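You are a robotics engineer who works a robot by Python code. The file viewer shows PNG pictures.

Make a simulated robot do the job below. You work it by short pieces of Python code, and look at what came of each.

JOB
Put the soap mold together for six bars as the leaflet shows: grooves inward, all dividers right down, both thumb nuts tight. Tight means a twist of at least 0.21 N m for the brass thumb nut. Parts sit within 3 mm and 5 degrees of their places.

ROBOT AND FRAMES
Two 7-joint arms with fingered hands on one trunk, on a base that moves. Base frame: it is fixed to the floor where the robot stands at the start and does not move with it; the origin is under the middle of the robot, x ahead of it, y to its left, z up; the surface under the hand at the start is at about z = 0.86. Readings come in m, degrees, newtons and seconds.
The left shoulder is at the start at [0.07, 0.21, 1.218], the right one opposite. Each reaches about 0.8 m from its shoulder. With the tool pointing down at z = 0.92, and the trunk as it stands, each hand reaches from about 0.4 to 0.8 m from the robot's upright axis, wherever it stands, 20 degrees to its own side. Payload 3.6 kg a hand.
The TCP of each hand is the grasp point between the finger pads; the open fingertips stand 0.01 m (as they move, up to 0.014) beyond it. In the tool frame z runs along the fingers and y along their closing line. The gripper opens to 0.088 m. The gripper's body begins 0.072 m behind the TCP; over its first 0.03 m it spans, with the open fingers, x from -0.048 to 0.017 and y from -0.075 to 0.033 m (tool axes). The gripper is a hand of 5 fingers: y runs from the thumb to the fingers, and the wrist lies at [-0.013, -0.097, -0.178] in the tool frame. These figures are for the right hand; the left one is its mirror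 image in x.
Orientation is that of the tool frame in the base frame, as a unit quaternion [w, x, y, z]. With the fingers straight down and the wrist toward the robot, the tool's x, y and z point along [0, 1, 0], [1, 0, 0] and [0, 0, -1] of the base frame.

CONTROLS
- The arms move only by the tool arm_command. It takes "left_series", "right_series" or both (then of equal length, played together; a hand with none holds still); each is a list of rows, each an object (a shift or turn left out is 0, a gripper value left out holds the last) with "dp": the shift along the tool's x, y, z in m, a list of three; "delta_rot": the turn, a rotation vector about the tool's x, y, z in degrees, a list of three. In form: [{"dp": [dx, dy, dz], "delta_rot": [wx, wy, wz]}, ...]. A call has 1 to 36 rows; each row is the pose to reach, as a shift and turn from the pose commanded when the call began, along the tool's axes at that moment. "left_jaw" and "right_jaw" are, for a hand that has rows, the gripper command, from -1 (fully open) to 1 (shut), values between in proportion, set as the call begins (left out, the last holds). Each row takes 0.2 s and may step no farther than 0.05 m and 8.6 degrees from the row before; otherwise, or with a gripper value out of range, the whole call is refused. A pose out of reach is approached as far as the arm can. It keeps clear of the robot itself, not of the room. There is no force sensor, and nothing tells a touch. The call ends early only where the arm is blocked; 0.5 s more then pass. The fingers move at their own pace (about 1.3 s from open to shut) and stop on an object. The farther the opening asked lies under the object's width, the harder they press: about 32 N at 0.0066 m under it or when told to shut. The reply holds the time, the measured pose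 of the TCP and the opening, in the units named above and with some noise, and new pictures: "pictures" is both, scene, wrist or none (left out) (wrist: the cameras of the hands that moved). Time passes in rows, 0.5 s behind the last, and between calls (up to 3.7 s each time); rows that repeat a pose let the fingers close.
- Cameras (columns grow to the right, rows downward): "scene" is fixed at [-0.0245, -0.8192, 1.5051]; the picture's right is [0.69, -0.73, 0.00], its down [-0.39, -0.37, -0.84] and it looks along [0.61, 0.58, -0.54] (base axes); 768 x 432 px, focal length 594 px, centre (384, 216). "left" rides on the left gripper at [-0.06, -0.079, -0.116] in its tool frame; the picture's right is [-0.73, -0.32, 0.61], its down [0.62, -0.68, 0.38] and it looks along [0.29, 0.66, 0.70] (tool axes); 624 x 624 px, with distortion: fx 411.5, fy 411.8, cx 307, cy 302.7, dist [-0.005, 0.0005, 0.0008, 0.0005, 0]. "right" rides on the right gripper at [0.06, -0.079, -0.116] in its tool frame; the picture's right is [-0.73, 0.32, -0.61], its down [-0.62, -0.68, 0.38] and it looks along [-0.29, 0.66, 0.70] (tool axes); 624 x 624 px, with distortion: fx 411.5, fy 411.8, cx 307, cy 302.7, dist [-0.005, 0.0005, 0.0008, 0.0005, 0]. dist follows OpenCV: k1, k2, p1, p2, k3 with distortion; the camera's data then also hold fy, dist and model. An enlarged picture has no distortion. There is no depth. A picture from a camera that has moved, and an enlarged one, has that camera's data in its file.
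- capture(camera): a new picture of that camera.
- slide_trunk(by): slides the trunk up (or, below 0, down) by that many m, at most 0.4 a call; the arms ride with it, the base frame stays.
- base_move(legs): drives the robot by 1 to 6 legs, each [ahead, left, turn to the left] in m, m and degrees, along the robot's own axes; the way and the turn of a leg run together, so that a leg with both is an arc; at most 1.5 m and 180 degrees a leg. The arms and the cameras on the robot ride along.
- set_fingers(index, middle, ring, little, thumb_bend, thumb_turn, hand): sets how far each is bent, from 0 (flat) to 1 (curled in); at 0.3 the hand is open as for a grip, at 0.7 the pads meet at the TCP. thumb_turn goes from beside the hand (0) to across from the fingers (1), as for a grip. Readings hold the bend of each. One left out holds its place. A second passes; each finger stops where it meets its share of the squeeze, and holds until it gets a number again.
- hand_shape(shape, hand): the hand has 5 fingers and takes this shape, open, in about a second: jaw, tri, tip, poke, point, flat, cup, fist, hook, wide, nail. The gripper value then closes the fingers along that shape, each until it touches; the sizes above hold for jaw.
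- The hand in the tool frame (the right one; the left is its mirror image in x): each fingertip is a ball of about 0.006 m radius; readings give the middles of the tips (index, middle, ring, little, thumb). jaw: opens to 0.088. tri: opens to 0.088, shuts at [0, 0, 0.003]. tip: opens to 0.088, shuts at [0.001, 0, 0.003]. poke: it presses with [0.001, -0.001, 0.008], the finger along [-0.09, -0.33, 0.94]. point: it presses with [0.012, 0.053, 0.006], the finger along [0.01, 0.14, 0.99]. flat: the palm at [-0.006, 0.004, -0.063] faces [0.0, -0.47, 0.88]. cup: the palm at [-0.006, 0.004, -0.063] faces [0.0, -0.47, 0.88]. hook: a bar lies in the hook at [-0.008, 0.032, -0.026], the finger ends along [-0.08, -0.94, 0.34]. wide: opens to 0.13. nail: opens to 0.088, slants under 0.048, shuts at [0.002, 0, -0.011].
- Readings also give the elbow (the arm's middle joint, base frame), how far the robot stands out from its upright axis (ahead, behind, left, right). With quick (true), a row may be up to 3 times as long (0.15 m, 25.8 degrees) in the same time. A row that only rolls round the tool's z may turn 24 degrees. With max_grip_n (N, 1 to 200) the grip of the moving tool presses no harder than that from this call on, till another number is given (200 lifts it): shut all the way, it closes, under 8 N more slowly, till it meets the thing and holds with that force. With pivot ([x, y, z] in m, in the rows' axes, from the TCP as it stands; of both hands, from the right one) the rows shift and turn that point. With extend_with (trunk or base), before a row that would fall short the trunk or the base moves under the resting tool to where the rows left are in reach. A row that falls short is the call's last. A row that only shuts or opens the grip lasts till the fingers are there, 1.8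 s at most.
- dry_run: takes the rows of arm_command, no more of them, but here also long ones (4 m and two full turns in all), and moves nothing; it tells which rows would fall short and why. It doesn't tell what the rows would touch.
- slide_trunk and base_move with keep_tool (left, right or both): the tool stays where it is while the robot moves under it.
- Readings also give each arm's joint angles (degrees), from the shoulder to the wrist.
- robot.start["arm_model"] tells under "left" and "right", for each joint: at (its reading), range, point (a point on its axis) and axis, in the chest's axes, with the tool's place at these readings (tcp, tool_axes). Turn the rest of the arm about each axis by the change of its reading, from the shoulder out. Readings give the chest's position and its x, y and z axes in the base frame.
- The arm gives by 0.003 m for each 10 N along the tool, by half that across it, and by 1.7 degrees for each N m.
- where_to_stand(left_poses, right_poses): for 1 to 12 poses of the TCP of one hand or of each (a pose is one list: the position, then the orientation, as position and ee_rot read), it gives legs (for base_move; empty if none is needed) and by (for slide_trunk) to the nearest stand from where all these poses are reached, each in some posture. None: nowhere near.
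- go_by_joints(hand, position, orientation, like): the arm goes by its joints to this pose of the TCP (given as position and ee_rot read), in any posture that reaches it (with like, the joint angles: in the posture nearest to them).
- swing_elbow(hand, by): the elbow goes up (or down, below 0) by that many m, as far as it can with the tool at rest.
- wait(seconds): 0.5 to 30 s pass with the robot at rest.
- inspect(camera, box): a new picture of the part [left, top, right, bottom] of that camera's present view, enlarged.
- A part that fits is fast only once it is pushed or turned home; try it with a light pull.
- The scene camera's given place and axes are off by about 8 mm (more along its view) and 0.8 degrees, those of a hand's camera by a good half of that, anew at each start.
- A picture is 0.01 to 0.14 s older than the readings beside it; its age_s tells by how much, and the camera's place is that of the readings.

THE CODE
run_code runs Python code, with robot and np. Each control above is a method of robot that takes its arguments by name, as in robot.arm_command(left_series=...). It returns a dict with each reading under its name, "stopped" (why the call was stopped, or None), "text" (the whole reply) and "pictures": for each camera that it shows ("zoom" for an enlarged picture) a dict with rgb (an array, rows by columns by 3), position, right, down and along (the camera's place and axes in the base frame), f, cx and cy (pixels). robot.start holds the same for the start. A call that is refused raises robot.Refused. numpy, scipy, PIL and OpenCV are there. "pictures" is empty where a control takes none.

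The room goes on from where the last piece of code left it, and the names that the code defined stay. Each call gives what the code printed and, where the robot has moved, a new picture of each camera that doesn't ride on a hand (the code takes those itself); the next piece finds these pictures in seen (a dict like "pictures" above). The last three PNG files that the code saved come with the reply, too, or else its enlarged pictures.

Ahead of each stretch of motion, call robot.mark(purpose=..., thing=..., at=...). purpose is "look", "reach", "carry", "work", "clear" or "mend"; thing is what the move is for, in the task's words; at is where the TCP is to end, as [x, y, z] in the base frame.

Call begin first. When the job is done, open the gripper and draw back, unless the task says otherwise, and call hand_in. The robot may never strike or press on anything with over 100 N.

Request:
begin()

```text
The code runs in /workdir/runs/start0.
time_s: 0.0
left_position: [0.5225, 0.0422, 1.173]
left_ee_rot: [-0.002, 0.707, 0.707, 0.0]
left_opening: 0.0877
left_shape: jaw
left_bend: [0.3, 0.3, 0.3, 0.3, 0.3, 0.97]
left_fingertips: [[-0.0053, 0.0491, 0.0018], [0.0092, 0.0503, 0.0032], [0.0236, 0.0493, -0.0001], [0.0363, 0.0469, -0.016], [-0.0005, -0.05, 0.0014]]
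left_joint angles: [116.9, 28.6, -97.3, 105.5, 78.1, -80.9, 78.5]
left_elbow: [0.3238, 0.3319, 1.3436]
right_position: [0.3998, -0.4043, 1.1478]
right_ee_rot: [-0.001, 0.707, 0.707, 0.0]
right_opening: 0.0879
right_shape: jaw
right_bend: [0.3, 0.3, 0.3, 0.3, 0.3, 0.97]
right_fingertips: [[0.0061, 0.0493, 0.0019], [-0.0088, 0.0503, 0.0036], [-0.0231, 0.0503, 0.0001], [-0.0358, 0.0476, -0.0156], [-0.0003, -0.0499, 0.0013]]
right_joint angles: [-56.3, 81.0, 82.6, 125.1, 84.2, -80.9, 26.4]
right_elbow: [0.0554, -0.5162, 1.2051]
trunk travel left (down, up): [-0.754, 0.186]
robot x, y, heading: [-0.0034, -0.0002, -0.2]
stands out: [0.587, 0.267, 0.391, 0.582]
chest position: [0.0029, -0.0017, 1.2179]
chest axes: [[1.0, 0.0, -0.0022], [0.0, 1.0, 0.0012], [0.0022, -0.0012, 1.0]]
at 0 s; pictures: scene
```

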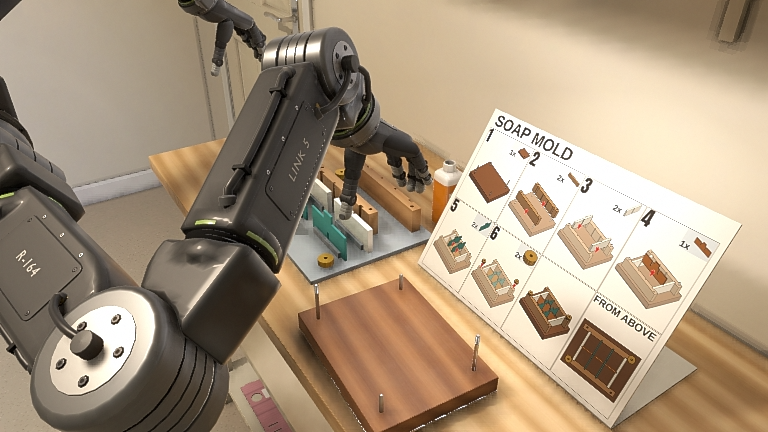

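```python
from PIL import Image
import cv2, os
def save(p,name):
    Image.fromarray(p['rgb']).save(name)
print(robot.start.keys())
print(robot.start['arm_model'])
r=robot.inspect(camera='scene',box=[410,100,750,430]); print(r['text']); save(r['pictures']['zoom'],'leaf.png')
L0=robot.capture(camera='left'); R0=robot.capture(camera='right')
save(L0['pictures']['left'],'l0.png'); save(R0['pictures']['right'],'r0.png')
print({k:v for k,v in L0['pictures']['left'].items() if k!='rgb'})
```

```text
dict_keys(['stopped', 'text', 'time_s', 'left_position', 'left_ee_rot', 'left_opening', 'left_shape', 'left_bend', 'left_fingertips', 'left_joint angles', 'left_elbow', 'right_position', 'right_ee_rot', 'right_opening', 'right_shape', 'right_bend', 'right_fingertips', 'right_joint angles', 'right_elbow', 'trunk travel left (down, up)', 'robot x, y, heading', 'stands out', 'chest position', 'chest axes', 'pictures', 'arm_model'])
{'left': {'at': [116.94, 28.6, -97.27, 105.51, 78.09, -80.88, 78.47], 'range': [[-66.0, 170.0], [-23.0, 147.0], [-147.0, 147.0], [2.0, 144.0], [-164.0, 164.0], [-81.0, 81.0], [-172.0, 172.0]], 'point': [[0.0674, 0.1439, 0.0001], [0.0674, 0.2118, 0.0], [0.1393, 0.2559, 0.0367], [0.3212, 0.3334, 0.1254], [0.3705, 0.2499, 0.1369], [0.4208, 0.0584, 0.1357], [0.454, 0.0584, 0.0918]], 'axis': [[0.0, -1.0, 0.0012], [-0.455, 0.0011, 0.8905], [-0.7819, -0.4791, -0.3989], [0.3974, 0.1099, -0.911], [-0.2537, 0.9673, 0.006], [-0.7808, -0.2011, -0.5915], [-0.6039, 0.0004, 0.7971]], 'slides': [False, False, False, False, False, False, False], 'tcp': [0.5181, 0.0457, -0.0419], 'tool_axes': [[-0.0008, 1.0, -0.0012], [1.0, 0.0008, 0.0026], [0.0026, -0.0012, -1.0]]}, 'right': {'at': [-56.29, 80.95, 82.6, 125.07, 84.22, -80.95, 26.43], 'range': [[-66.0, 170.0], [-23.0, 147.0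], [-147.0, 147.0], [2.0, 144.0], [-164.0, 164.0], [-81.0, 81.0], [-172.0, 172.0]], 'point': [[0.0674, -0.1409, 0.0005], [0.0674, -0.2088, 0.0005], [0.0554, -0.2997, -0.0074], [0.0531, -0.5163, -0.0132], [0.1393, -0.5014, 0.0302], [0.2976, -0.4142, 0.1111], [0.3308, -0.4143, 0.0673]], 'axis': [[0.0, -1.0, 0.0012], [-0.5568, 0.001, 0.8306], [-0.1307, -0.9877, -0.0864], [-0.4466, -0.0192, 0.8946], [0.7995, 0.4403, 0.4085], [0.3546, -0.895, 0.2705], [0.6045, -0.0012, -0.7966]], 'slides': [False, False, False, False, False, False, False], 'tcp': [0.3951, -0.4019, -0.0664], 'tool_axes': [[-0.0001, 1.0, -0.0016], [1.0, 0.0002, 0.0034], [0.0034, -0.0016, -1.0]]}}
1.31 times; it has an f, cx and cy of its own
{'position': array([ 0.4432, -0.0165,  1.291 ]), 'right': array([-0.3229, -0.7252, -0.6082]), 'down': array([-0.6823,  0.6236, -0.3814]), 'along': array([ 0.6559,  0.2919, -0.6962]), 'f': 411.5, 'cx': 307.0, 'cy': 302.7, 'fy': 411.8, 'dist': array([-0.005 ,  0.0005,  0.0008,  0.0005,  0.    ]), 'model': 'radial', 'age_s': 0.019}
at 0 s; pictures: leaf.png, l0.png, r0.png
```

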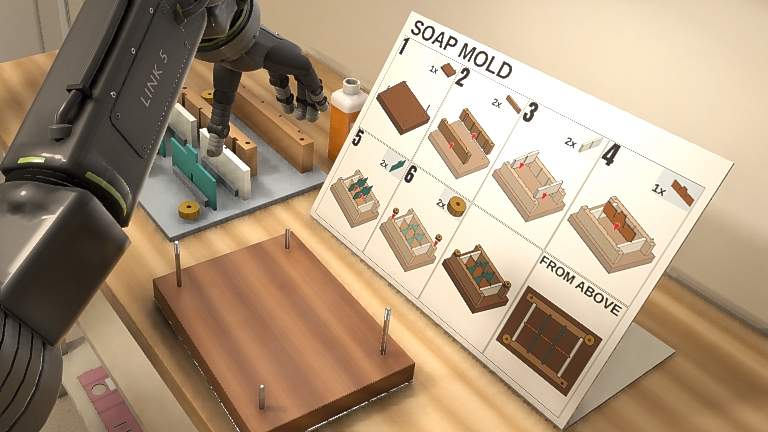

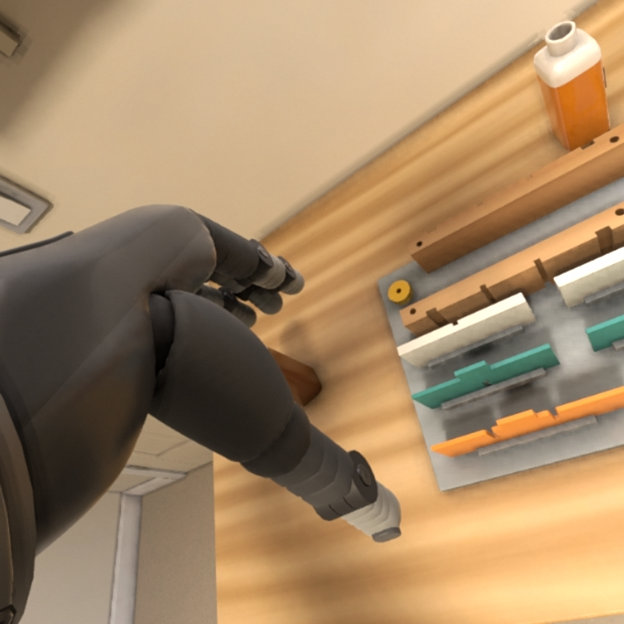

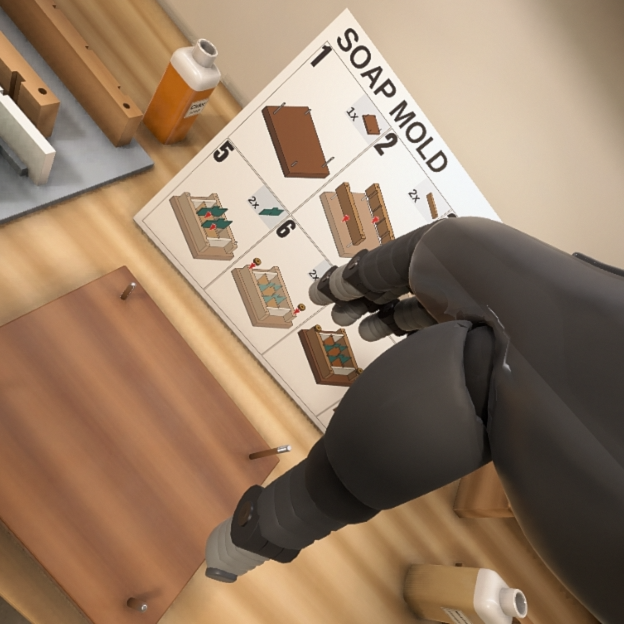

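```python
def insp(cam,box,name=None):
    r=robot.inspect(camera=cam,box=box); p=r['pictures']['zoom']
    if name: save(p,name)
    return p
a=insp('scene',[460,130,590,245],'a.png')
b=insp('scene',[550,170,720,315],'b.png')
c=insp('scene',[510,280,660,410],'c.png')
```

```text
at 0 s; pictures: a.png, b.png, c.png
```

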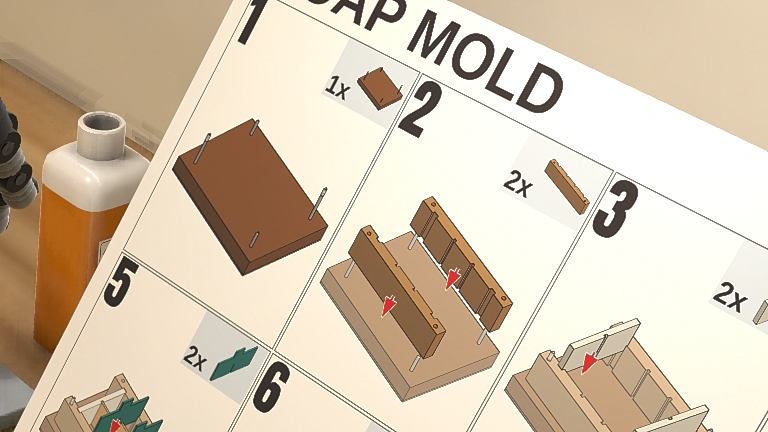

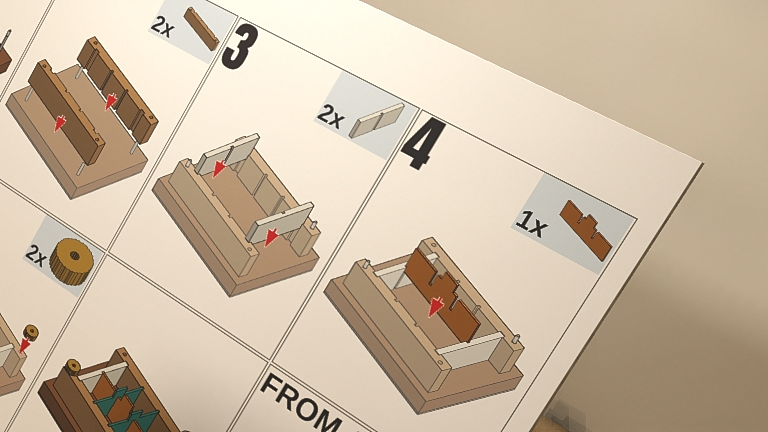

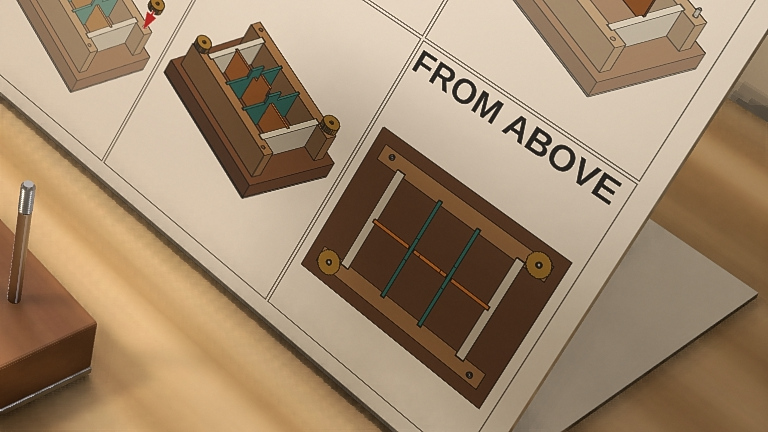

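```python
a=insp('scene',[420,200,560,320],'a.png')
b=insp('scene',[280,140,450,290],'b.png')
c=insp('left',[364,100,624,500],'c.png')
print(c['rgb'].shape)
```

```text
(624, 624, 3)
at 0 s; pictures: a.png, b.png, c.png
```

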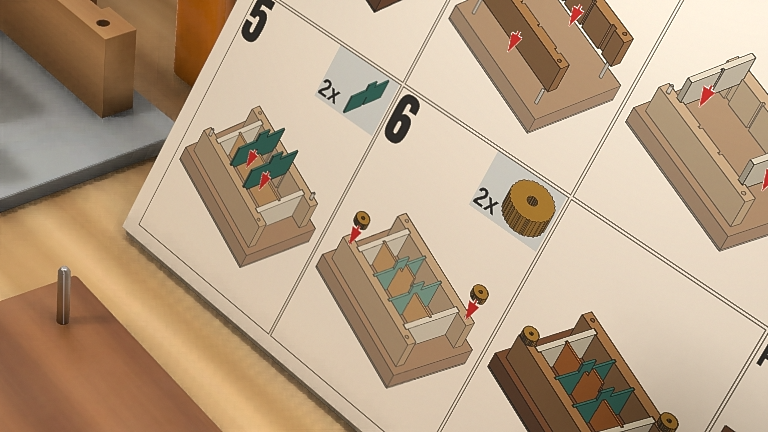

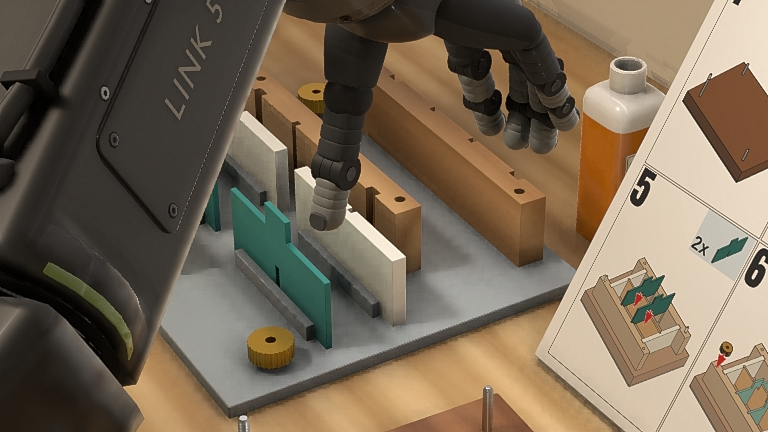

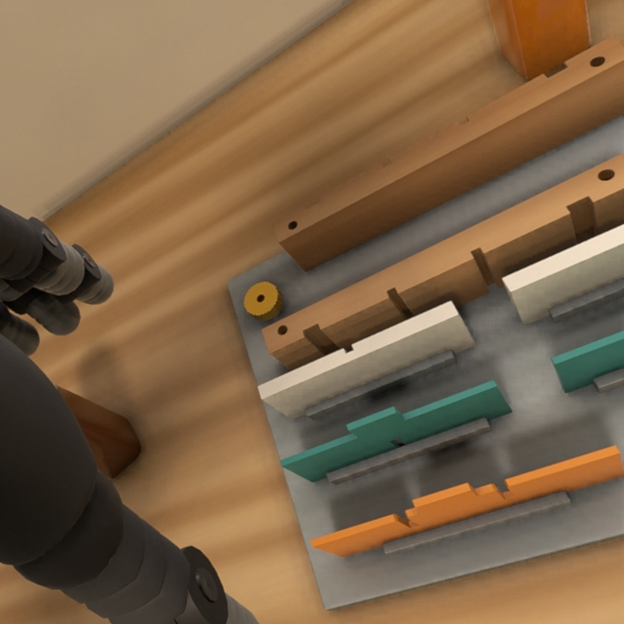

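```python
from scipy.spatial.transform import Rotation as Rot
np.set_printoptions(precision=4,suppress=True,linewidth=150)
def ray(p,u,v):
    f=p['f']; fy=p.get('fy',f)
    x=(u-p['cx'])/f; y=(v-p['cy'])/fy
    if 'dist' in p and p['dist'] is not None and np.any(p['dist']):
        K=np.array([[f,0,p['cx']],[0,fy,p['cy']],[0,0,1.]])
        x,y=cv2.undistortPoints(np.array([[[u,v]]],float),K,np.array(p['dist']))[0,0]
    d=np.array(p['right'])*x+np.array(p['down'])*y+np.array(p['along'])
    return np.array(p['position']),d/np.linalg.norm(d)
def onz(p,u,v,z):
    o,d=ray(p,u,v); return o+d*(z-o[2])/d[2]
def proj(p,X):
    X=np.atleast_2d(X)-np.array(p['position'])
    x=X@np.array(p['right']); y=X@np.array(p['down']); z=X@np.array(p['along'])
    x=x/z;y=y/z
    if 'dist' in p and p['dist'] is not None:
        k1,k2,p1,p2,k3=p['dist']; r2=x*x+y*y; g=1+k1*r2+k2*r2*r2+k3*r2**3
        x,y=x*g+2*p1*x*y+p2*(r2+2*x*x), y*g+p1*(r2+2*y*y)+2*p2*x*y
    return np.stack([p['cx']+p['f']*x,p['cy']+p.get('fy',p['f'])*y],1)
def tri(obs):
    A=np.zeros((3,3));b=np.zeros(3);rs=[]
    for p,u,v in obs:
        o,d=ray(p,u,v); M=np.eye(3)-np.outer(d,d); A+=M;b+=M@o;rs.append((o,M))
    X=np.linalg.solve(A,b)
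    return X,[round(float(np.linalg.norm(M@(X-o))),4) for o,M in rs]
S0=robot.capture(camera='scene')['pictures']['scene']
l0=L0['pictures']['left']; r0=R0['pictures']['right']
s1=insp('scene',[280,265,510,432],'a.png')
r1=insp('right',[0,250,310,624],'b.png')
r2=insp('right',[0,0,230,230],'c.png')
for p in (s1,r1,r2): print({k:v for k,v in p.items() if k!='rgb'})
```

```text
{'position': array([-0.0245, -0.8192,  1.5051]), 'right': array([ 0.6864, -0.7272,  0.    ]), 'down': array([-0.3944, -0.3722, -0.8402]), 'along': array([ 0.611 ,  0.5767, -0.5423]), 'f': 1535.2, 'cx': 355.5, 'cy': -126.8, 'age_s': 0.027}
{'position': array([ 0.3205, -0.3449,  1.2648]), 'right': array([ 0.3236, -0.7264,  0.6063]), 'down': array([-0.6809, -0.6237, -0.3837]), 'along': array([ 0.6569, -0.2886, -0.6965]), 'f': 684.2, 'cx': 540.6, 'cy': 88.2, 'age_s': 0.048}
{'position': array([ 0.3205, -0.3449,  1.2648]), 'right': array([ 0.3236, -0.7264,  0.6063]), 'down': array([-0.6809, -0.6237, -0.3837]), 'along': array([ 0.6569, -0.2886, -0.6965]), 'f': 1105.1, 'cx': 830.8, 'cy': 819.1, 'age_s': 0.048}
at 0 s; pictures: a.png, b.png, c.png
```

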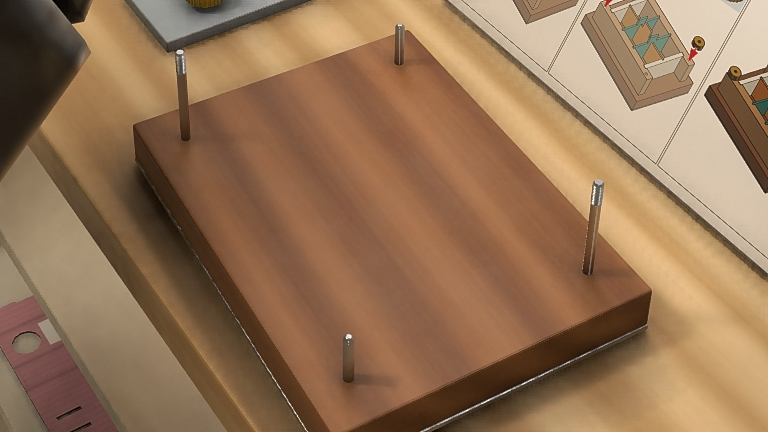

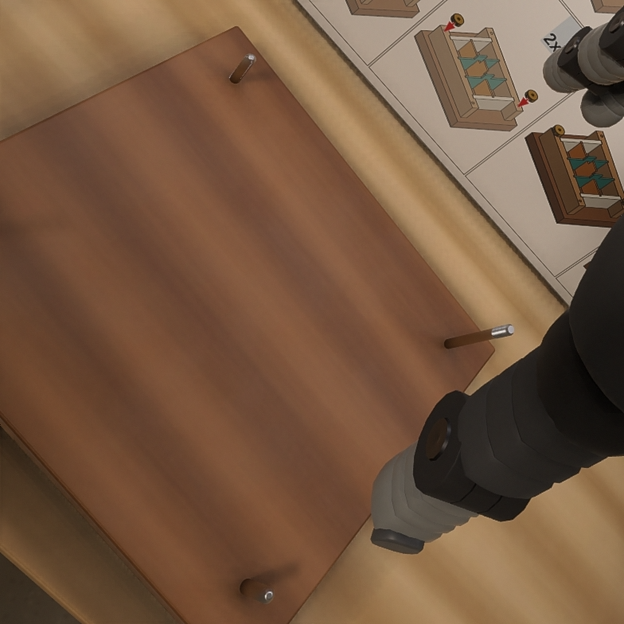

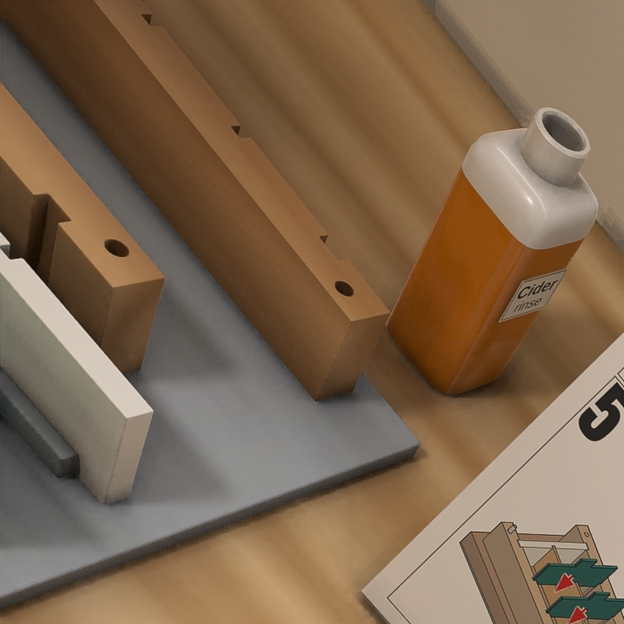

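```python
s2=b; l1=c
pts={
'FLtop':[(s1,399.5,26),(r1,250,59)],'FLbase':[(s1,399.5,63),(r1,235.5,78)],
'FRtop':[(s1,598.5,183),(r1,511,330)],'FRbase':[(s1,587.5,272),(r1,449,343.5)],
'NRtop':[(s1,349,337),(r1,267,596)],'NRbase':[(s1,348.5,379),(r1,249,587)],
'cFL':[(s1,407,30),(r1,238,26)],'cFR':[(s1,651,291),(r1,496,350)],
'farwallR':[(r2,344,289),(s2,519,191),(l1,598,62)],
'nearwallR':[(r2,116.5,247),(s2,400,199),(l1,606,175)],
'nearwallL':[(s2,260,78),(l1,282,330)],
'nutL':[(s2,316,91),(l1,260.5,298.5)],
}
for k,o in pts.items(): print(k,*tri(o))
print(onz(s1,185,138,0.89),onz(s2,270.5,340,0.88))
for n,uv in dict(fwL=(292,225),nwL=(282,330),fwR=(598,62),nwR=(606,175)).items(): print(n,onz(l1,*uv,0.92))
```

```text
FLtop [ 0.53   -0.3287  0.9134] [0.0037, 0.0037]
FLbase [ 0.5315 -0.3284  0.8833] [0.0033, 0.0033]
FRtop [ 0.4688 -0.5196  0.9533] [0.0022, 0.0022]
FRbase [ 0.4692 -0.5191  0.8889] [0.002, 0.002]
NRtop [ 0.3297 -0.4759  0.9227] [0.0036, 0.0036]
NRbase [ 0.3296 -0.4768  0.8939] [0.0027, 0.0027]
cFL [ 0.5608 -0.3091  0.882 ] [0.003, 0.003]
cFR [ 0.4823 -0.5506  0.8882] [0.0016, 0.0016]
farwallR [ 0.7002 -0.202   0.9148] [0.0059, 0.0042, 0.0022]
nearwallR [ 0.6375 -0.1533  0.9162] [0.0067, 0.005, 0.0022]
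nearwallL [0.6897 0.0355 0.9133] [0.0008, 0.0008]
nutL [0.7481 0.04   0.8776] [0.0008, 0.0008]
[ 0.3933 -0.2882  0.89  ] [ 0.5109 -0.1733  0.88  ]
fwL [ 0.7494 -0.0141  0.92  ]
nwL [0.6844 0.0348 0.92  ]
fwR [ 0.6973 -0.2019  0.92  ]
nwR [ 0.6367 -0.1542  0.92  ]
at 0 s; pictures: none, as the robot has not moved
```

```python
import time
for i in range(3):
    r=robot.capture(camera='right'); p=r['pictures']['right']; print(p['position'],p['along'],p['right'], [k for k in r.keys()])
print(r['text'])
t=time.time()
for box in ([0,0,208,208],[208,0,416,208],[416,416,624,624],[100,100,204,204],[100,100,150,150]):
    p=insp('left',box); print(box,p['f'],p['cx'],p['cy'],p['position'],p['along'])
print(time.time()-t)
```

```text
[ 0.3205 -0.3449  1.2648] [ 0.6569 -0.2886 -0.6965] [ 0.3236 -0.7264  0.6063] ['stopped', 'text', 'taken', 'pictures']
[ 0.3205 -0.3449  1.2648] [ 0.6569 -0.2886 -0.6965] [ 0.3236 -0.7264  0.6063] ['stopped', 'text', 'taken', 'pictures']
[ 0.3205 -0.3449  1.2648] [ 0.6569 -0.2886 -0.6965] [ 0.3236 -0.7264  0.6063] ['stopped', 'text', 'taken', 'pictures']
taken
[0, 0, 208, 208] 1221.0 918.1 905.0 [ 0.4432 -0.0165  1.291 ] [ 0.6559  0.2919 -0.6962]
[208, 0, 416, 208] 1226.8 297.3 906.4 [ 0.4432 -0.0165  1.291 ] [ 0.6559  0.2919 -0.6962]
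[416, 416, 624, 624] 1229.8 -325.9 -338.0 [ 0.4432 -0.0165  1.291 ] [ 0.6559  0.2919 -0.6962]
[100, 100, 204, 204] 2452.8 1239.0 1212.8 [ 0.4432 -0.0165  1.291 ] [ 0.6559  0.2919 -0.6962]
[100, 100, 150, 150] 5091.1 2571.8 2517.5 [ 0.4432 -0.0165  1.291 ] [ 0.6559  0.2919 -0.6962]
3.836348056793213
at 0 s; pictures: 020_zoom.png, 021_zoom.png, 022_zoom.png
```

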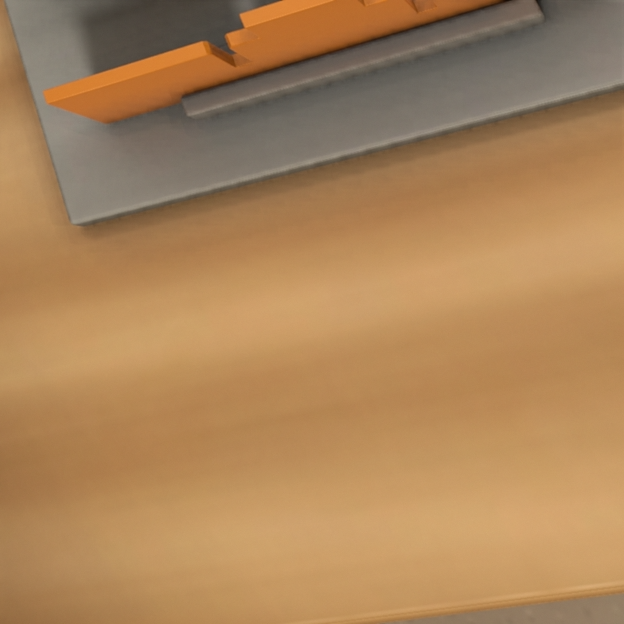

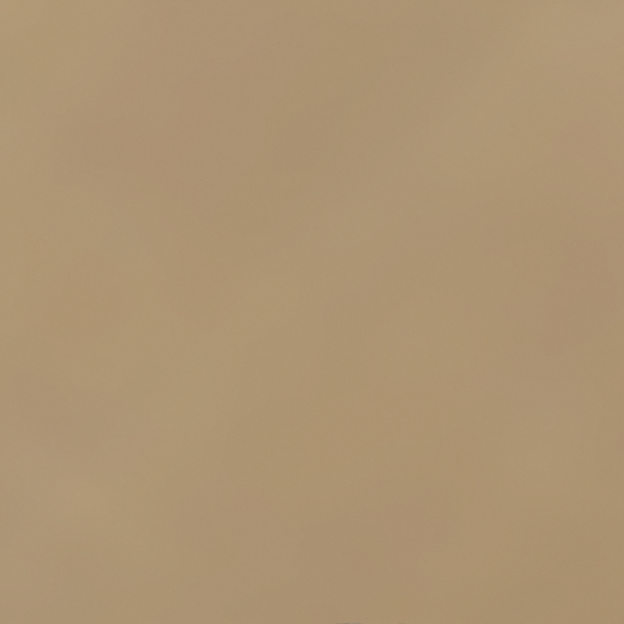

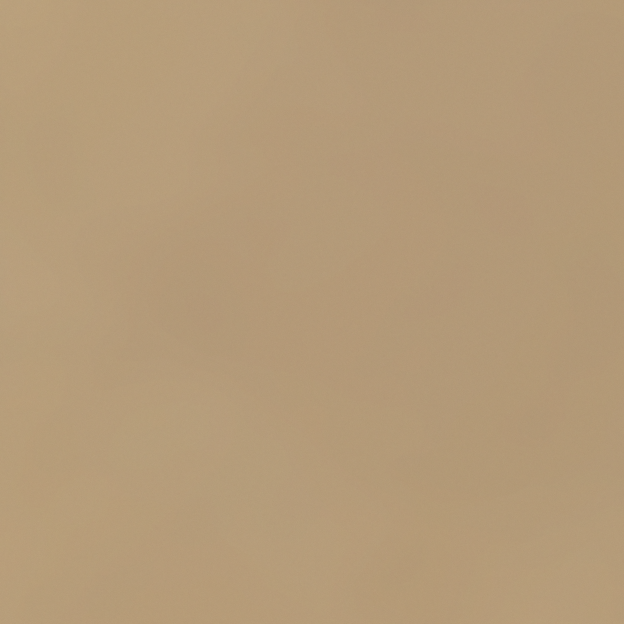

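```python
import pickle
CAMK={'left':(411.5,307,302.7,624,624),'right':(411.5,307,302.7,624,624),'scene':(594,384,216,768,432)}
def mosaic(cam,box=None,z=3):
    f,cx,cy,W,H=CAMK[cam]
    if box is None: box=[0,0,W,H]
    l,t,r_,b_=box
    Wm,Hm=int((r_-l)*z),int((b_-t)*z)
    M=dict(f=f*z,cx=(cx-l)*z,cy=(cy-t)*z,cam=cam)
    acc=np.zeros((Hm,Wm,3),np.float32); wt=np.zeros((Hm,Wm),np.float32)
    tw,th=min(W,W/z*1.04),min(H,H/z*1.04)
    def starts(a,b,s,mx):
        n=max(1,int(np.ceil((b-a-4)/(s-4))))
        if n==1: return [float(np.clip((a+b)/2-s/2,0,mx-s))]
        return list(np.linspace(a,b-s,n))
    for y in starts(t,b_,th,H):
        for x in starts(l,r_,tw,W):
            p=robot.inspect(camera=cam,box=[int(round(x)),int(round(y)),int(round(x+tw)),int(round(y+th))])['pictures']['zoom']
            s=M['f']/p['f']
            # pixel centres at +0.5: continuous coords u=i+0.5
            A=np.array([[s,0,M['cx']-s*p['cx']+0.5*s-0.5],[0,s,M['cy']-s*p['cy']+0.5*s-0.5]])
            h,w=p['rgb'].shape[:2]
            ww=np.minimum(np.minimum(np.arange(w),np.arange(w)[::-1])[None,:],np.minimum(np.arange(h),np.arange(h)[::-1])[:,None]).astype(np.float32)
            ww=np.minimum(ww,8)+0.01
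            im=cv2.warpAffine(p['rgb'].astype(np.float32),A,(Wm,Hm),flags=cv2.INTER_CUBIC,borderMode=cv2.BORDER_REPLICATE)
            w2=cv2.warpAffine(ww,A,(Wm,Hm),flags=cv2.INTER_LINEAR)
            acc+=im*w2[...,None]; wt+=w2
    M['rgb']=np.clip(acc/np.maximum(wt,1e-6)[...,None],0,255).astype(np.uint8)
    for k in ('position','right','down','along'): M[k]=np.array(p[k])
    M['cx']-=0.5; M['cy']-=0.5   # now in pixel-index coordinates
    return M
ML0=mosaic('left',[330,60,624,520],3); MR0=mosaic('right',[0,0,330,624],3); MS0=mosaic('scene',[280,140,510,432],4)
def rect(p,O,ex,ey,xr,yr,res,name=None,grid=0.01):
    # picture of the plane O+a*ex+b*ey; a to the right, b upward
    a=np.arange(xr[0],xr[1],res); b_=np.arange(yr[1],yr[0],-res)
    A,B=np.meshgrid(a,b_)
    X=np.array(O)+A.reshape(-1,1)*np.array(ex)+B.reshape(-1,1)*np.array(ey)
    uv=proj(p,X).astype(np.float32)
    im=cv2.remap(p['rgb'],uv[:,0].reshape(A.shape),uv[:,1].reshape(A.shape),cv2.INTER_CUBIC)
    if grid:
        im=im.copy()
        for g in np.arange(np.ceil(xr[0]/grid),xr[1]/grid):
            x=int(round((g*grid-xr[0])/res)); cv2.line(im,(x,0),(x,8),(255,255,255),1)
            if g%2==0 or grid/res>45: cv2.putText(im,'%d'%round(g*grid*1000),(x-10,20),0,0.35,(255,255,255),1)
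        for g in np.arange(np.ceil(yr[0]/grid),yr[1]/grid):
            y=int(round((yr[1]-g*grid)/res)); cv2.line(im,(0,y),(8,y),(255,255,255),1); cv2.putText(im,'%d'%round(g*grid*1000),(10,y+4),0,0.35,(255,255,255),1)
    if name: Image.fromarray(im).save(name)
    return im
save(ML0,'a.png'); save(MR0,'b.png'); save(MS0,'c.png')
```

```text
at 0 s; pictures: a.png, b.png, c.png
```

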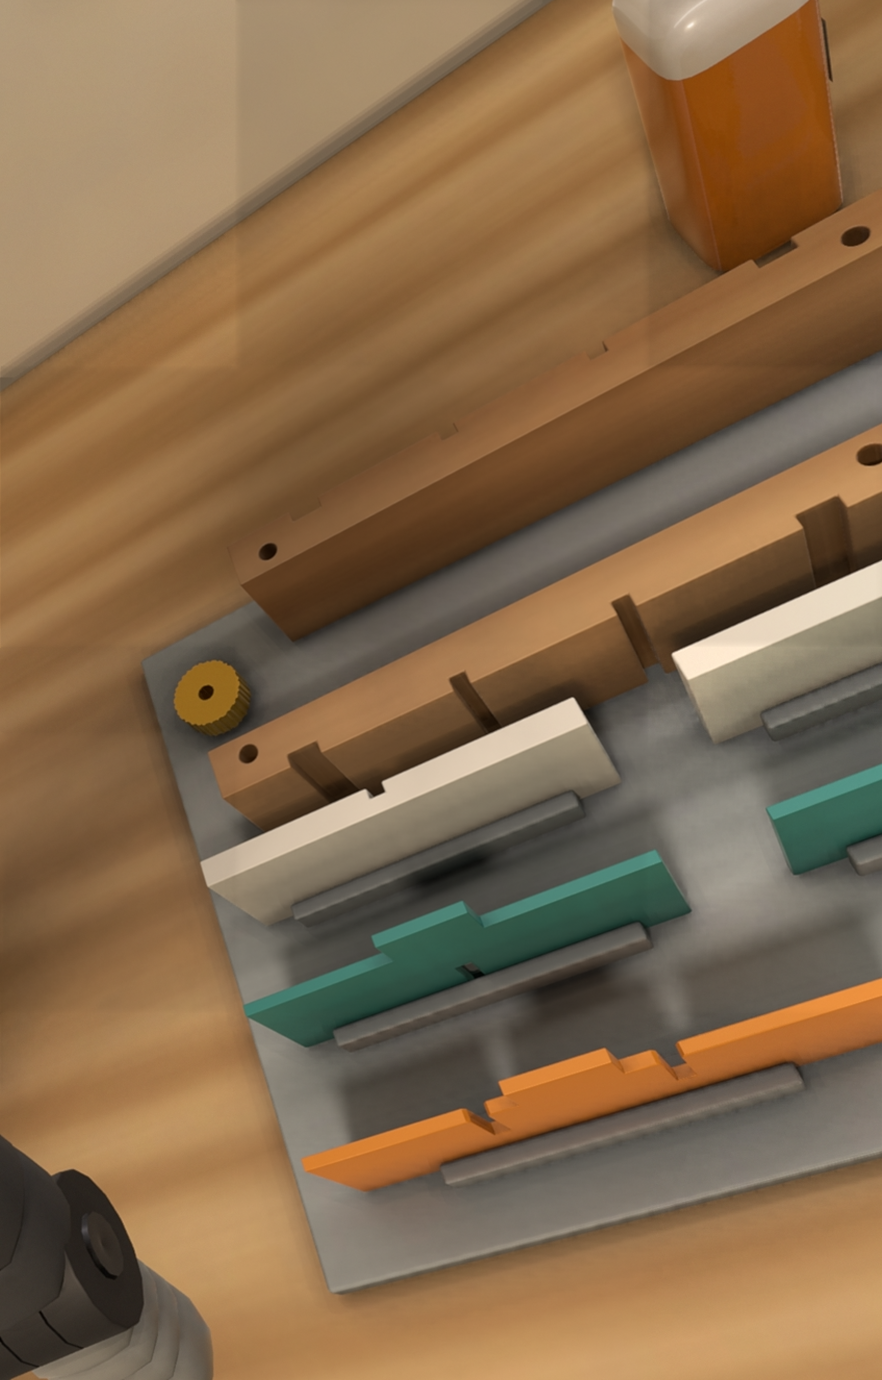

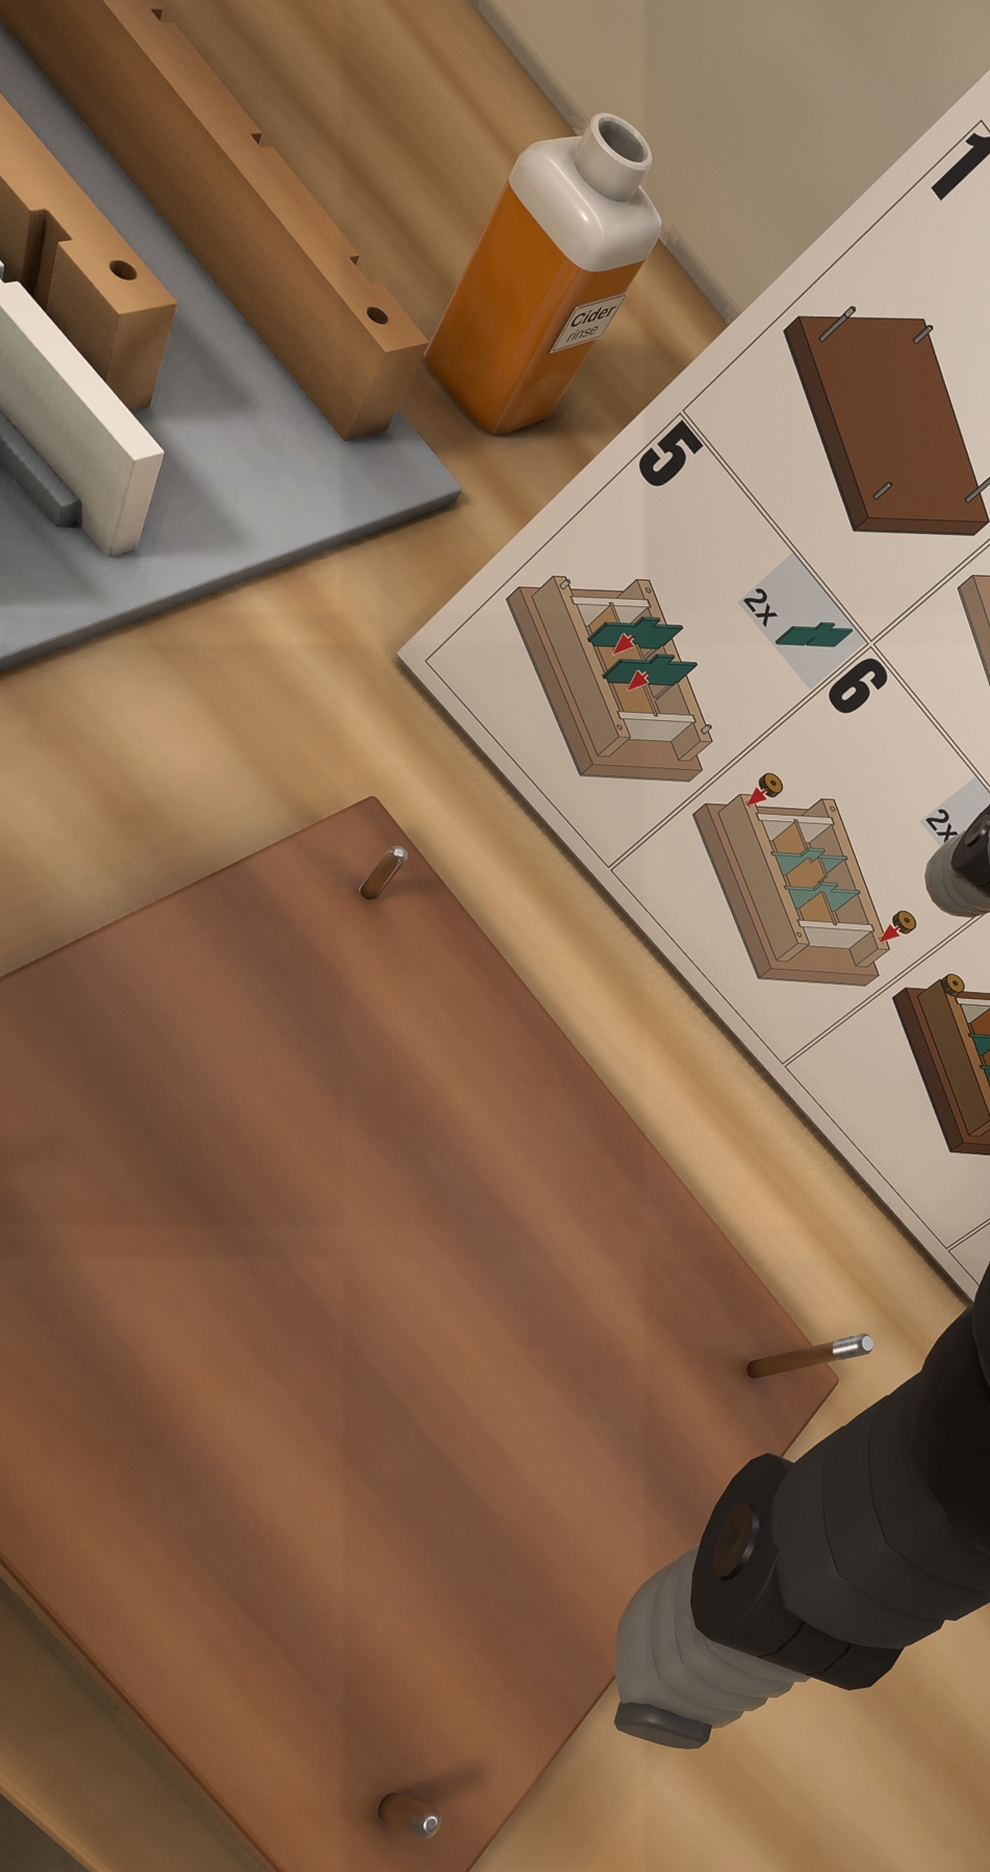

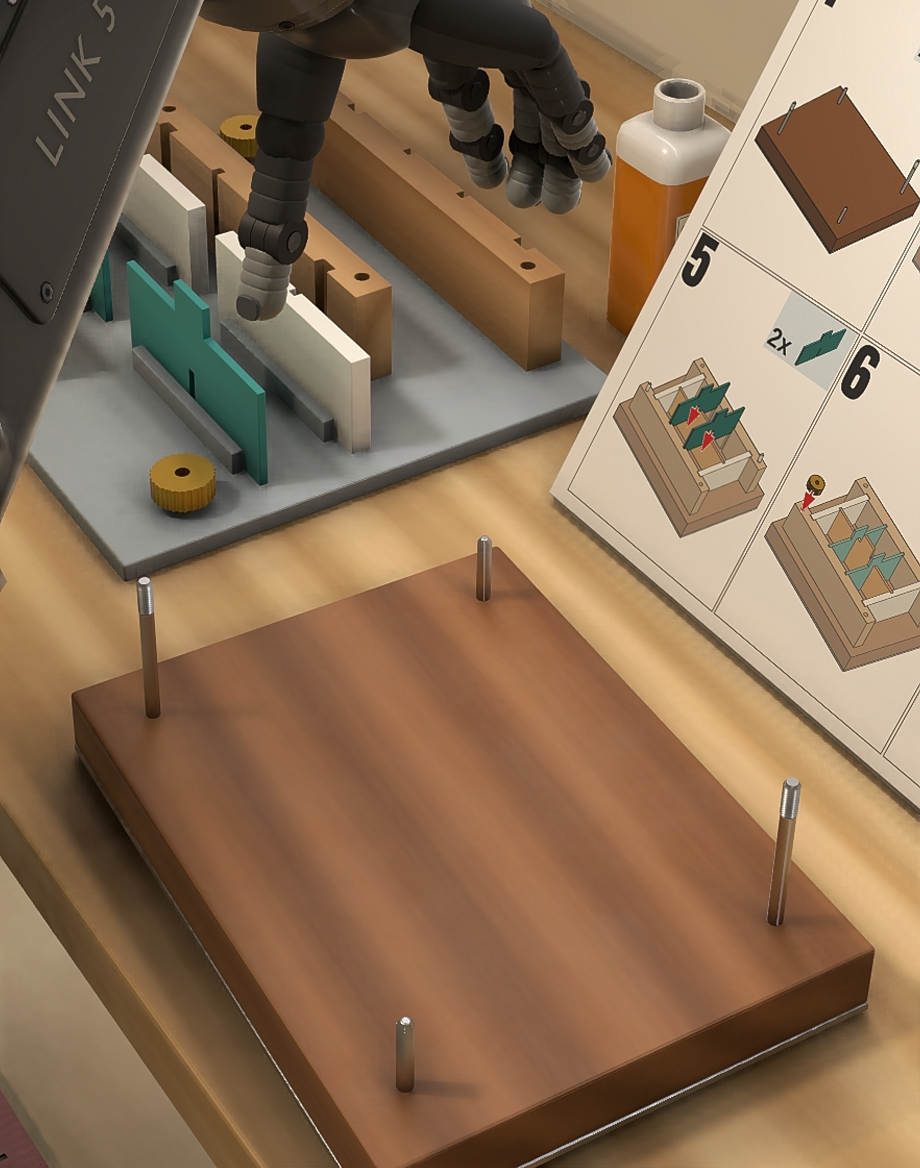

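```python
zt=0.916
A=onz(ML0,248,753,zt);B=onz(ML0,871,454,zt)
e1=(A-B)/np.linalg.norm(A-B); e0=np.array([e1[1],-e1[0],0]); O=(A+B)/2
print(A,B,np.linalg.norm(A-B),np.degrees(np.arctan2(e0[1],e0[0])))
def T(p,u,v,z):
    X=onz(p,u,v,z)-O; return np.round(np.array([X@e0,X@e1])*1000,1)
for n,uv,z in [('W1 hL',(268,551),zt),('W1 hR',(855,236),zt),('W1 nl',(241,586),zt),('W1 fl',(228,547),zt),('W1 nlb',(292,640),zt-.05),
 ('W2 nl',(223,798),zt),('W2 fl',(209,752),zt),('g1 bl',(288,755),zt),('g1 br',(317,742),zt),('g2 bl',(449,678),zt),('g2 br',(464,671),zt),('g3bl',(611,601),zt),('g3br',(629,594),zt),('g4bl',(797,515),zt),('g4br',(837,496),zt),
 ('P1 fl',(201,862),zt),('P1 nl',(208,886),zt),('P1 fr',(575,698),zt),('P1 nr',(586,722),zt),('P1 nrb',(620,783),zt-.05),('P1 nlb',(270,924),zt-.05),('P1 g',(370,797),zt),('P1 g',(385,791),zt),('P2 fl',(672,654),zt),('P2 nl',(683,680),zt),
 ('G1 fl',(245,1006),zt),('G1 nl',(248,1015),zt),('G1 fr',(657,851),zt),('G1 nr',(660,859),zt),('G1 nrb',(691,911),zt-.05),('G1 nlb',(309,1046),zt-.05),('G1 tab l',(372,937),zt+.012),('G1 tab r',(463,902),zt+.012),('G1 tab rb',(483,924),zt),('G2 fl',(766,808),zt),
 ('O fl',(304,1160),zt),('O nl',(307,1170),zt),('O nlb',(364,1190),zt-.05),('O tab l',(499,1082),zt+.012),('O tab r',(608,1048),zt+.012),('O s1',(463,1108),zt),('O s1',(486,1101),zt),('O s2',(654,1051),zt),('O s2',(677,1043),zt),
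 ('tray fl',(142,661),zt-.05),('tray nl',(330,1290),zt-.05),('nut',(206,692),zt-.038),('nut l',(174,698),zt-.038),('nut r',(239,688),zt-.038)]:
    print(n,T(ML0,*uv,z))
rect(ML0,[O[0],O[1],zt],-e1,e0,[-0.14,0.12],[-0.2,0.11],0.00025,'a.png');
```

```text
[0.6867 0.035  0.916 ] [ 0.6389 -0.1556  0.916 ] 0.19653456521067816 -14.077178569470535
W1 hL [75.3 66.2]
W1 hR [  71.4 -130.1]
W1 nl [66.9 80.2]
W1 fl [86.6 79.6]
W1 nlb [68.7 80.6]
W2 nl [-12.1 111.9]
W2 fl [  7.4 111.7]
g1 bl [-7.6 85.3]
g1 br [-7.8 74.5]
g2 bl [-7.2 27.7]
g2 br [-7.3 22.8]
g3bl [ -7.1 -23.6]
g3br [ -7.6 -28.7]
g4bl [ -7.6 -75.4]
g4br [ -7.6 -85.8]
P1 fl [-31.4 126.5]
P1 nl [-40.8 126.5]
P1 fr [-32.1  -2. ]
P1 nr [-40.8  -1.6]
P1 nrb [-41.1  -0.6]
P1 nlb [-40.6 125.9]
P1 g [-34.7  64.9]
P1 g [-34.9  59.8]
P2 fl [-31.8 -30.1]
P2 nl [-40.8 -29.1]
G1 fl [-84.9 126.1]
G1 nl [-88. 126.]
G1 fr [-85.2  -1.9]
G1 nr [-87.6  -1.6]
G1 nrb [-88.   -1.1]
G1 nlb [-87.9 126. ]
G1 tab l [-83.3  77.2]
G1 tab r [-83.4  49.1]
G1 tab rb [-87.2  48.3]
G2 fl [-84.8 -30.1]
O fl [-135.3  122.2]
O nl [-138.3  122.2]
O nlb [-137.9  123.3]
O tab l [-133.9   58.8]
O tab r [-134.   30.]
O s1 [-134.6   72.9]
O s1 [-134.7   66.3]
O s2 [-135.2   21.4]
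O s2 [-135.    15.5]
tray fl [ 95.5 144.4]
tray nl [-163.8  144.3]
nut [ 57.1 117.6]
nut l [ 61.7 131.3]
nut r [ 51.5 104.3]
at 0 s; pictures: a.png
```

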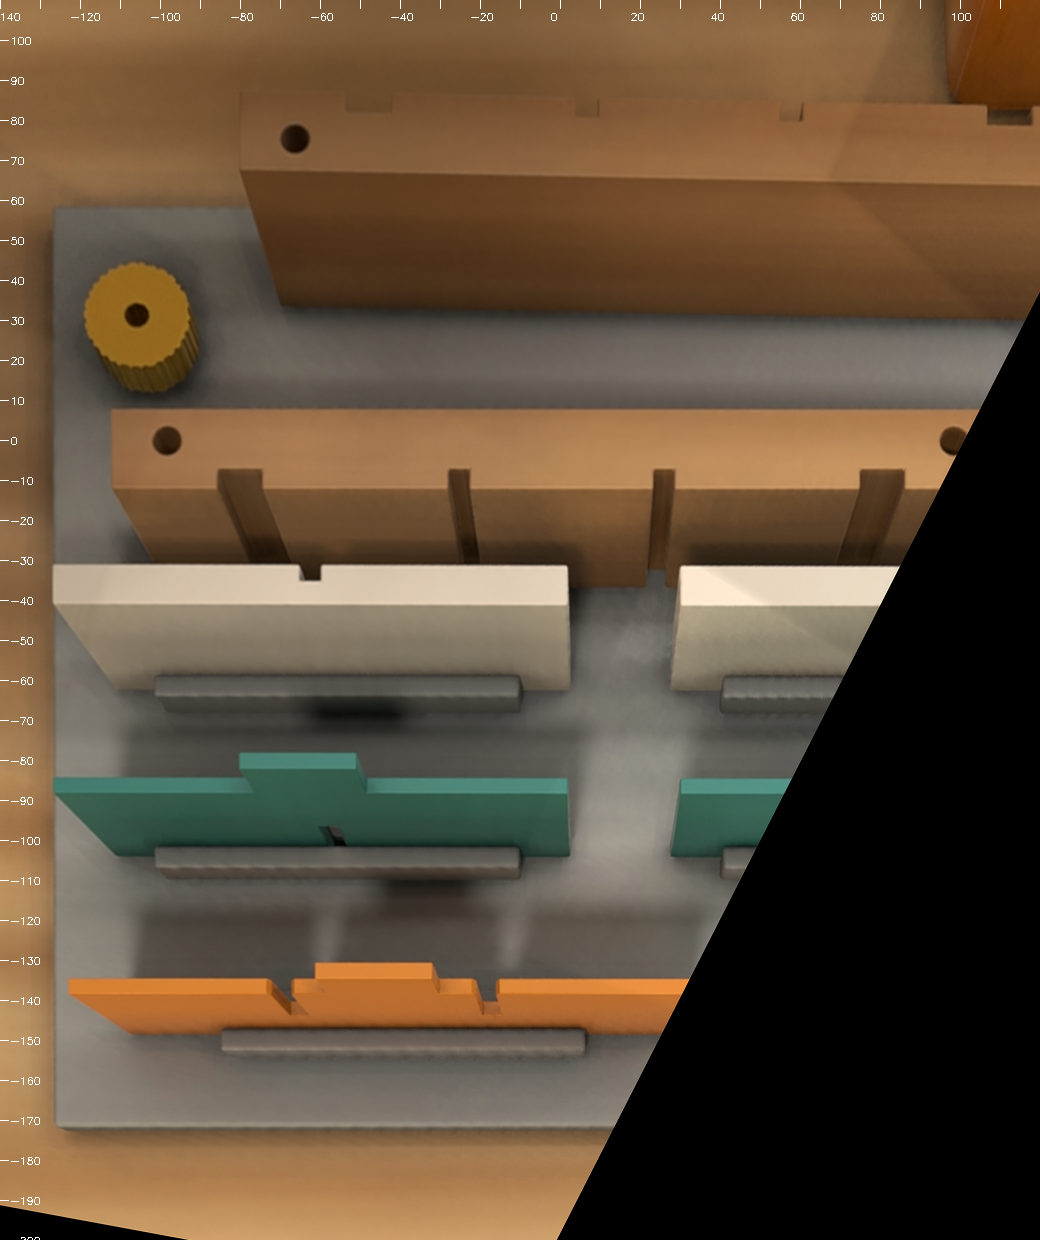

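```python
from scipy.optimize import least_squares
AM=robot.start['arm_model']
state=dict(robot.start)
def q2R(q): return Rot.from_quat([q[1],q[2],q[3],q[0]]).as_matrix()
def R2q(R):
    x,y,z,w=Rot.from_matrix(R).as_quat(); return [float(w),float(x),float(y),float(z)]
def Rz(d): return Rot.from_euler('z',d,degrees=True).as_matrix()
RD=np.array([[0,1,0],[1,0,0],[0,0,-1.]])
def Rtool(yaw,tx=0,ty=0): return Rz(yaw)@RD@Rot.from_euler('xy',[tx,ty],degrees=True).as_matrix()
def fk(h,q,st=None,full=False):
    st=st or state; m=AM[h]; R=np.eye(3); t=np.zeros(3); P=[]
    for i in range(7):
        a=np.array(m['axis'][i]); a=a/np.linalg.norm(a); p=np.array(m['point'][i])
        P.append(R@p+t)
        Ri=Rot.from_rotvec(a*np.radians(q[i]-m['at'][i])).as_matrix()
        t=t+R@(p-Ri@p); R=R@Ri
    C=np.array(st['chest axes']).T; c=np.array(st['chest position'])
    pos=C@(R@np.array(m['tcp'])+t)+c; Rt=C@R@np.array(m['tool_axes']).T
    if full: return pos,Rt,[C@p+c for p in P]
    return pos,Rt
def ik(h,pos,R,q0,st=None,w=0.002):
    rg=np.array(AM[h]['range']); mid=rg.mean(1); half=(rg[:,1]-rg[:,0])/2
    def f(q):
        p,Rq=fk(h,q,st)
        return np.r_[(p-pos)*100,Rot.from_matrix(Rq.T@R).as_rotvec()*20,((q-mid)/half)**3*0.05]
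    s=least_squares(f,np.clip(q0,rg[:,0]+.1,rg[:,1]-.1),bounds=(rg[:,0],rg[:,1]),x_scale=30)
    p,Rq=fk(h,s.x,st)
    return s.x,np.linalg.norm(p-pos),np.degrees(Rot.from_matrix(Rq.T@R).magnitude())
print(fk('right',state['right_joint angles']))
qr=np.array(state['right_joint angles']); ql=np.array(state['left_joint angles'])
for n,pos,yaws in [('W2',[0.663,-0.06,0.905],[-14]),('W1',[0.726,-0.108,0.905],[-15]),('nutL',[0.75,0.04,0.875],[-14,20,60]),('far',[0.5,-0.424,0.93],[-17]),('near',[0.361,-0.382,0.93],[-17]),('near hi',[0.361,-0.382,1.0],[-17]),
   ('endL',[0.455,-0.327,0.93],[-107,73]),('endR',[0.407,-0.479,0.93],[73]),('NL',[0.393,-0.288,0.95],[-120,-90,-60,-30,0,30,60,90,120,150]),('FR',[0.469,-0.519,0.95],[-120,-90,-60,-30,0,30,60,90,120,150])]:
    for y in yaws:
        q,e,a=ik('right',np.array(pos),Rtool(y),qr); print(n,y,np.round(q),round(e,4),round(a,1),np.round(fk('right',q,full=True)[2][3],2))
for y in (-107,):
    q,e,a=ik('left',np.array([0.455,-0.327,0.93]),Rtool(y),ql); print('LEFT endL',y,np.round(q),round(e,4),round(a,1))
# leaflet
for uv in [(418,263),(613,428)]: print(onz(S0,*uv,0.86))
print(tri([(S0,497,109),(r0,347,8)]), tri([(S0,418,263),(r0,133,218)]))
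```

```text
(array([ 0.3981, -0.4032,  1.1502]), array([[-0.0018,  1.    ,  0.002 ],
       [ 1.    ,  0.0019, -0.0014],
       [-0.0014,  0.002 , -1.    ]]))
W2 -14 [-66. 147.  42. 102.  51. -34. 108.] 0.1257 16.6 [ 0.32 -0.36  1.31]
W1 -15 [-66. 147.  39.  93.  53. -29. 103.] 0.1384 16.0 [ 0.32 -0.36  1.31]
nutL -14 [-66. 147.  44. 100.  47. -28. 111.] 0.2416 24.6 [ 0.32 -0.36  1.31]
nutL 20 [-66. 147.  42.  98.  38. -16.  92.] 0.2364 16.6 [ 0.32 -0.36  1.31]
nutL 60 [-66. 147.  41.  96.  96.  -3.   4.] 0.2372 18.1 [ 0.32 -0.36  1.31]
far -17 [-46. 116.  11. 107.  47. -32.  86.] 0.0 0.0 [ 0.19 -0.48  1.3 ]
near -17 [-44.  62.  29. 137.  35. -68.  52.] 0.0 0.0 [-0.   -0.49  1.11]
near hi -17 [-48.  67.  47. 142.  49. -76.  52.] 0.0 0.0 [ 0.01 -0.5   1.14]
endL -107 [-63. 147.  28. 103.  94. -77. 164.] 0.0 0.0 [ 0.32 -0.37  1.32]
endL 73 [-59. 114.  28.  97. 146. -41. -83.] 0.0 0.0 [ 0.2  -0.49  1.27]
endR 73 [ -48.  102.   16.   79.  148.  -62. -103.] 0.0 0.0 [ 0.14 -0.51  1.24]
NL -120 [-57. 147.  27. 112. 108. -78. 172.] 0.0092 5.2 [ 0.31 -0.37  1.34]
NL -90 [-55. 147.  27. 126.  84. -77. 170.] 0.0 0.0 [ 0.3  -0.37  1.35]
NL -60 [-52. 141.  22. 136.  60. -74. 155.] 0.0 0.0 [ 0.28 -0.4   1.35]
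NL -30 [-47. 127.  15. 141.  37. -66. 130.] 0.0 0.0 [ 0.23 -0.45  1.33]
NL 0 [-34. 109.   5. 140.  31. -48.  89.] 0.0 0.0 [ 0.15 -0.5   1.29]
NL 30 [-24.  80.   9. 132.  65. -48.  14.] 0.0 0.0 [ 0.08 -0.51  1.16]
NL 60 [-32. 101.   8. 122. 112. -32. -42.] 0.0 0.0 [ 0.13 -0.51  1.26]
NL 90 [-49. 111.  22. 111. 138. -47. -86.] 0.0 0.0 [ 0.18 -0.49  1.28]
NL 120 [ -57.  122.   27.  102.  145.  -62. -113.] 0.0 0.0 [ 0.23 -0.46  1.29]
NL 150 [ -60.  133.   28.   98.  143.  -73. -134.] 0.0 0.0 [ 0.27 -0.43  1.3 ]
FR -120 [-58. 139.   9.  80. 104. -70. 139.] 0.0 0.0 [ 0.28 -0.41  1.32]
FR -90 [-50. 130.   8.  94.  79. -62. 129.] 0.0 0.0 [ 0.24 -0.44  1.32]
FR -60 [-40. 117.   5. 102.  58. -52. 108.] 0.0 0.0 [ 0.18 -0.48  1.31]
FR -30 [-22.  99.  -2. 102.  56. -42.  67.] 0.0 0.0 [ 0.12 -0.51  1.25]
FR 0 [-18.  80.  12.  94.  78. -47.   3.] 0.0 0.0 [ 0.08 -0.51  1.16]
FR 30 [-43.  99.  17.  80. 137. -41. -60.] 0.0 0.0 [ 0.13 -0.51  1.24]
FR 60 [ -65.  110.   30.   61.  160.  -63. -100.] 0.0 0.0 [ 0.19 -0.49  1.25]
FR 90 [ -66.  120.   21.   54.  164.  -77. -125.] 0.0134 4.0 [ 0.23 -0.47  1.26]
FR 120 [ -66.  129.   11.   54.  164.  -81. -151.] 0.0175 8.8 [ 0.26 -0.44  1.27]
FR 150 [ -66.  138.    4.   57.  158.  -81. -172.] 0.0196 10.5 [ 0.29 -0.41  1.29]
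LEFT endL -107 [ 74. -23. -90.  44. 102. -49. -49.] 0.0296 7.3
[ 0.6315 -0.2835  0.86  ]
[ 0.5383 -0.6943  0.86  ]
(array([ 0.7933, -0.3102,  1.1158]), [0.0038, 0.0038]) (array([ 0.6377, -0.2754,  0.8497]), [0.0032, 0.0032])
at 0 s; pictures: none, as the robot has not moved
```

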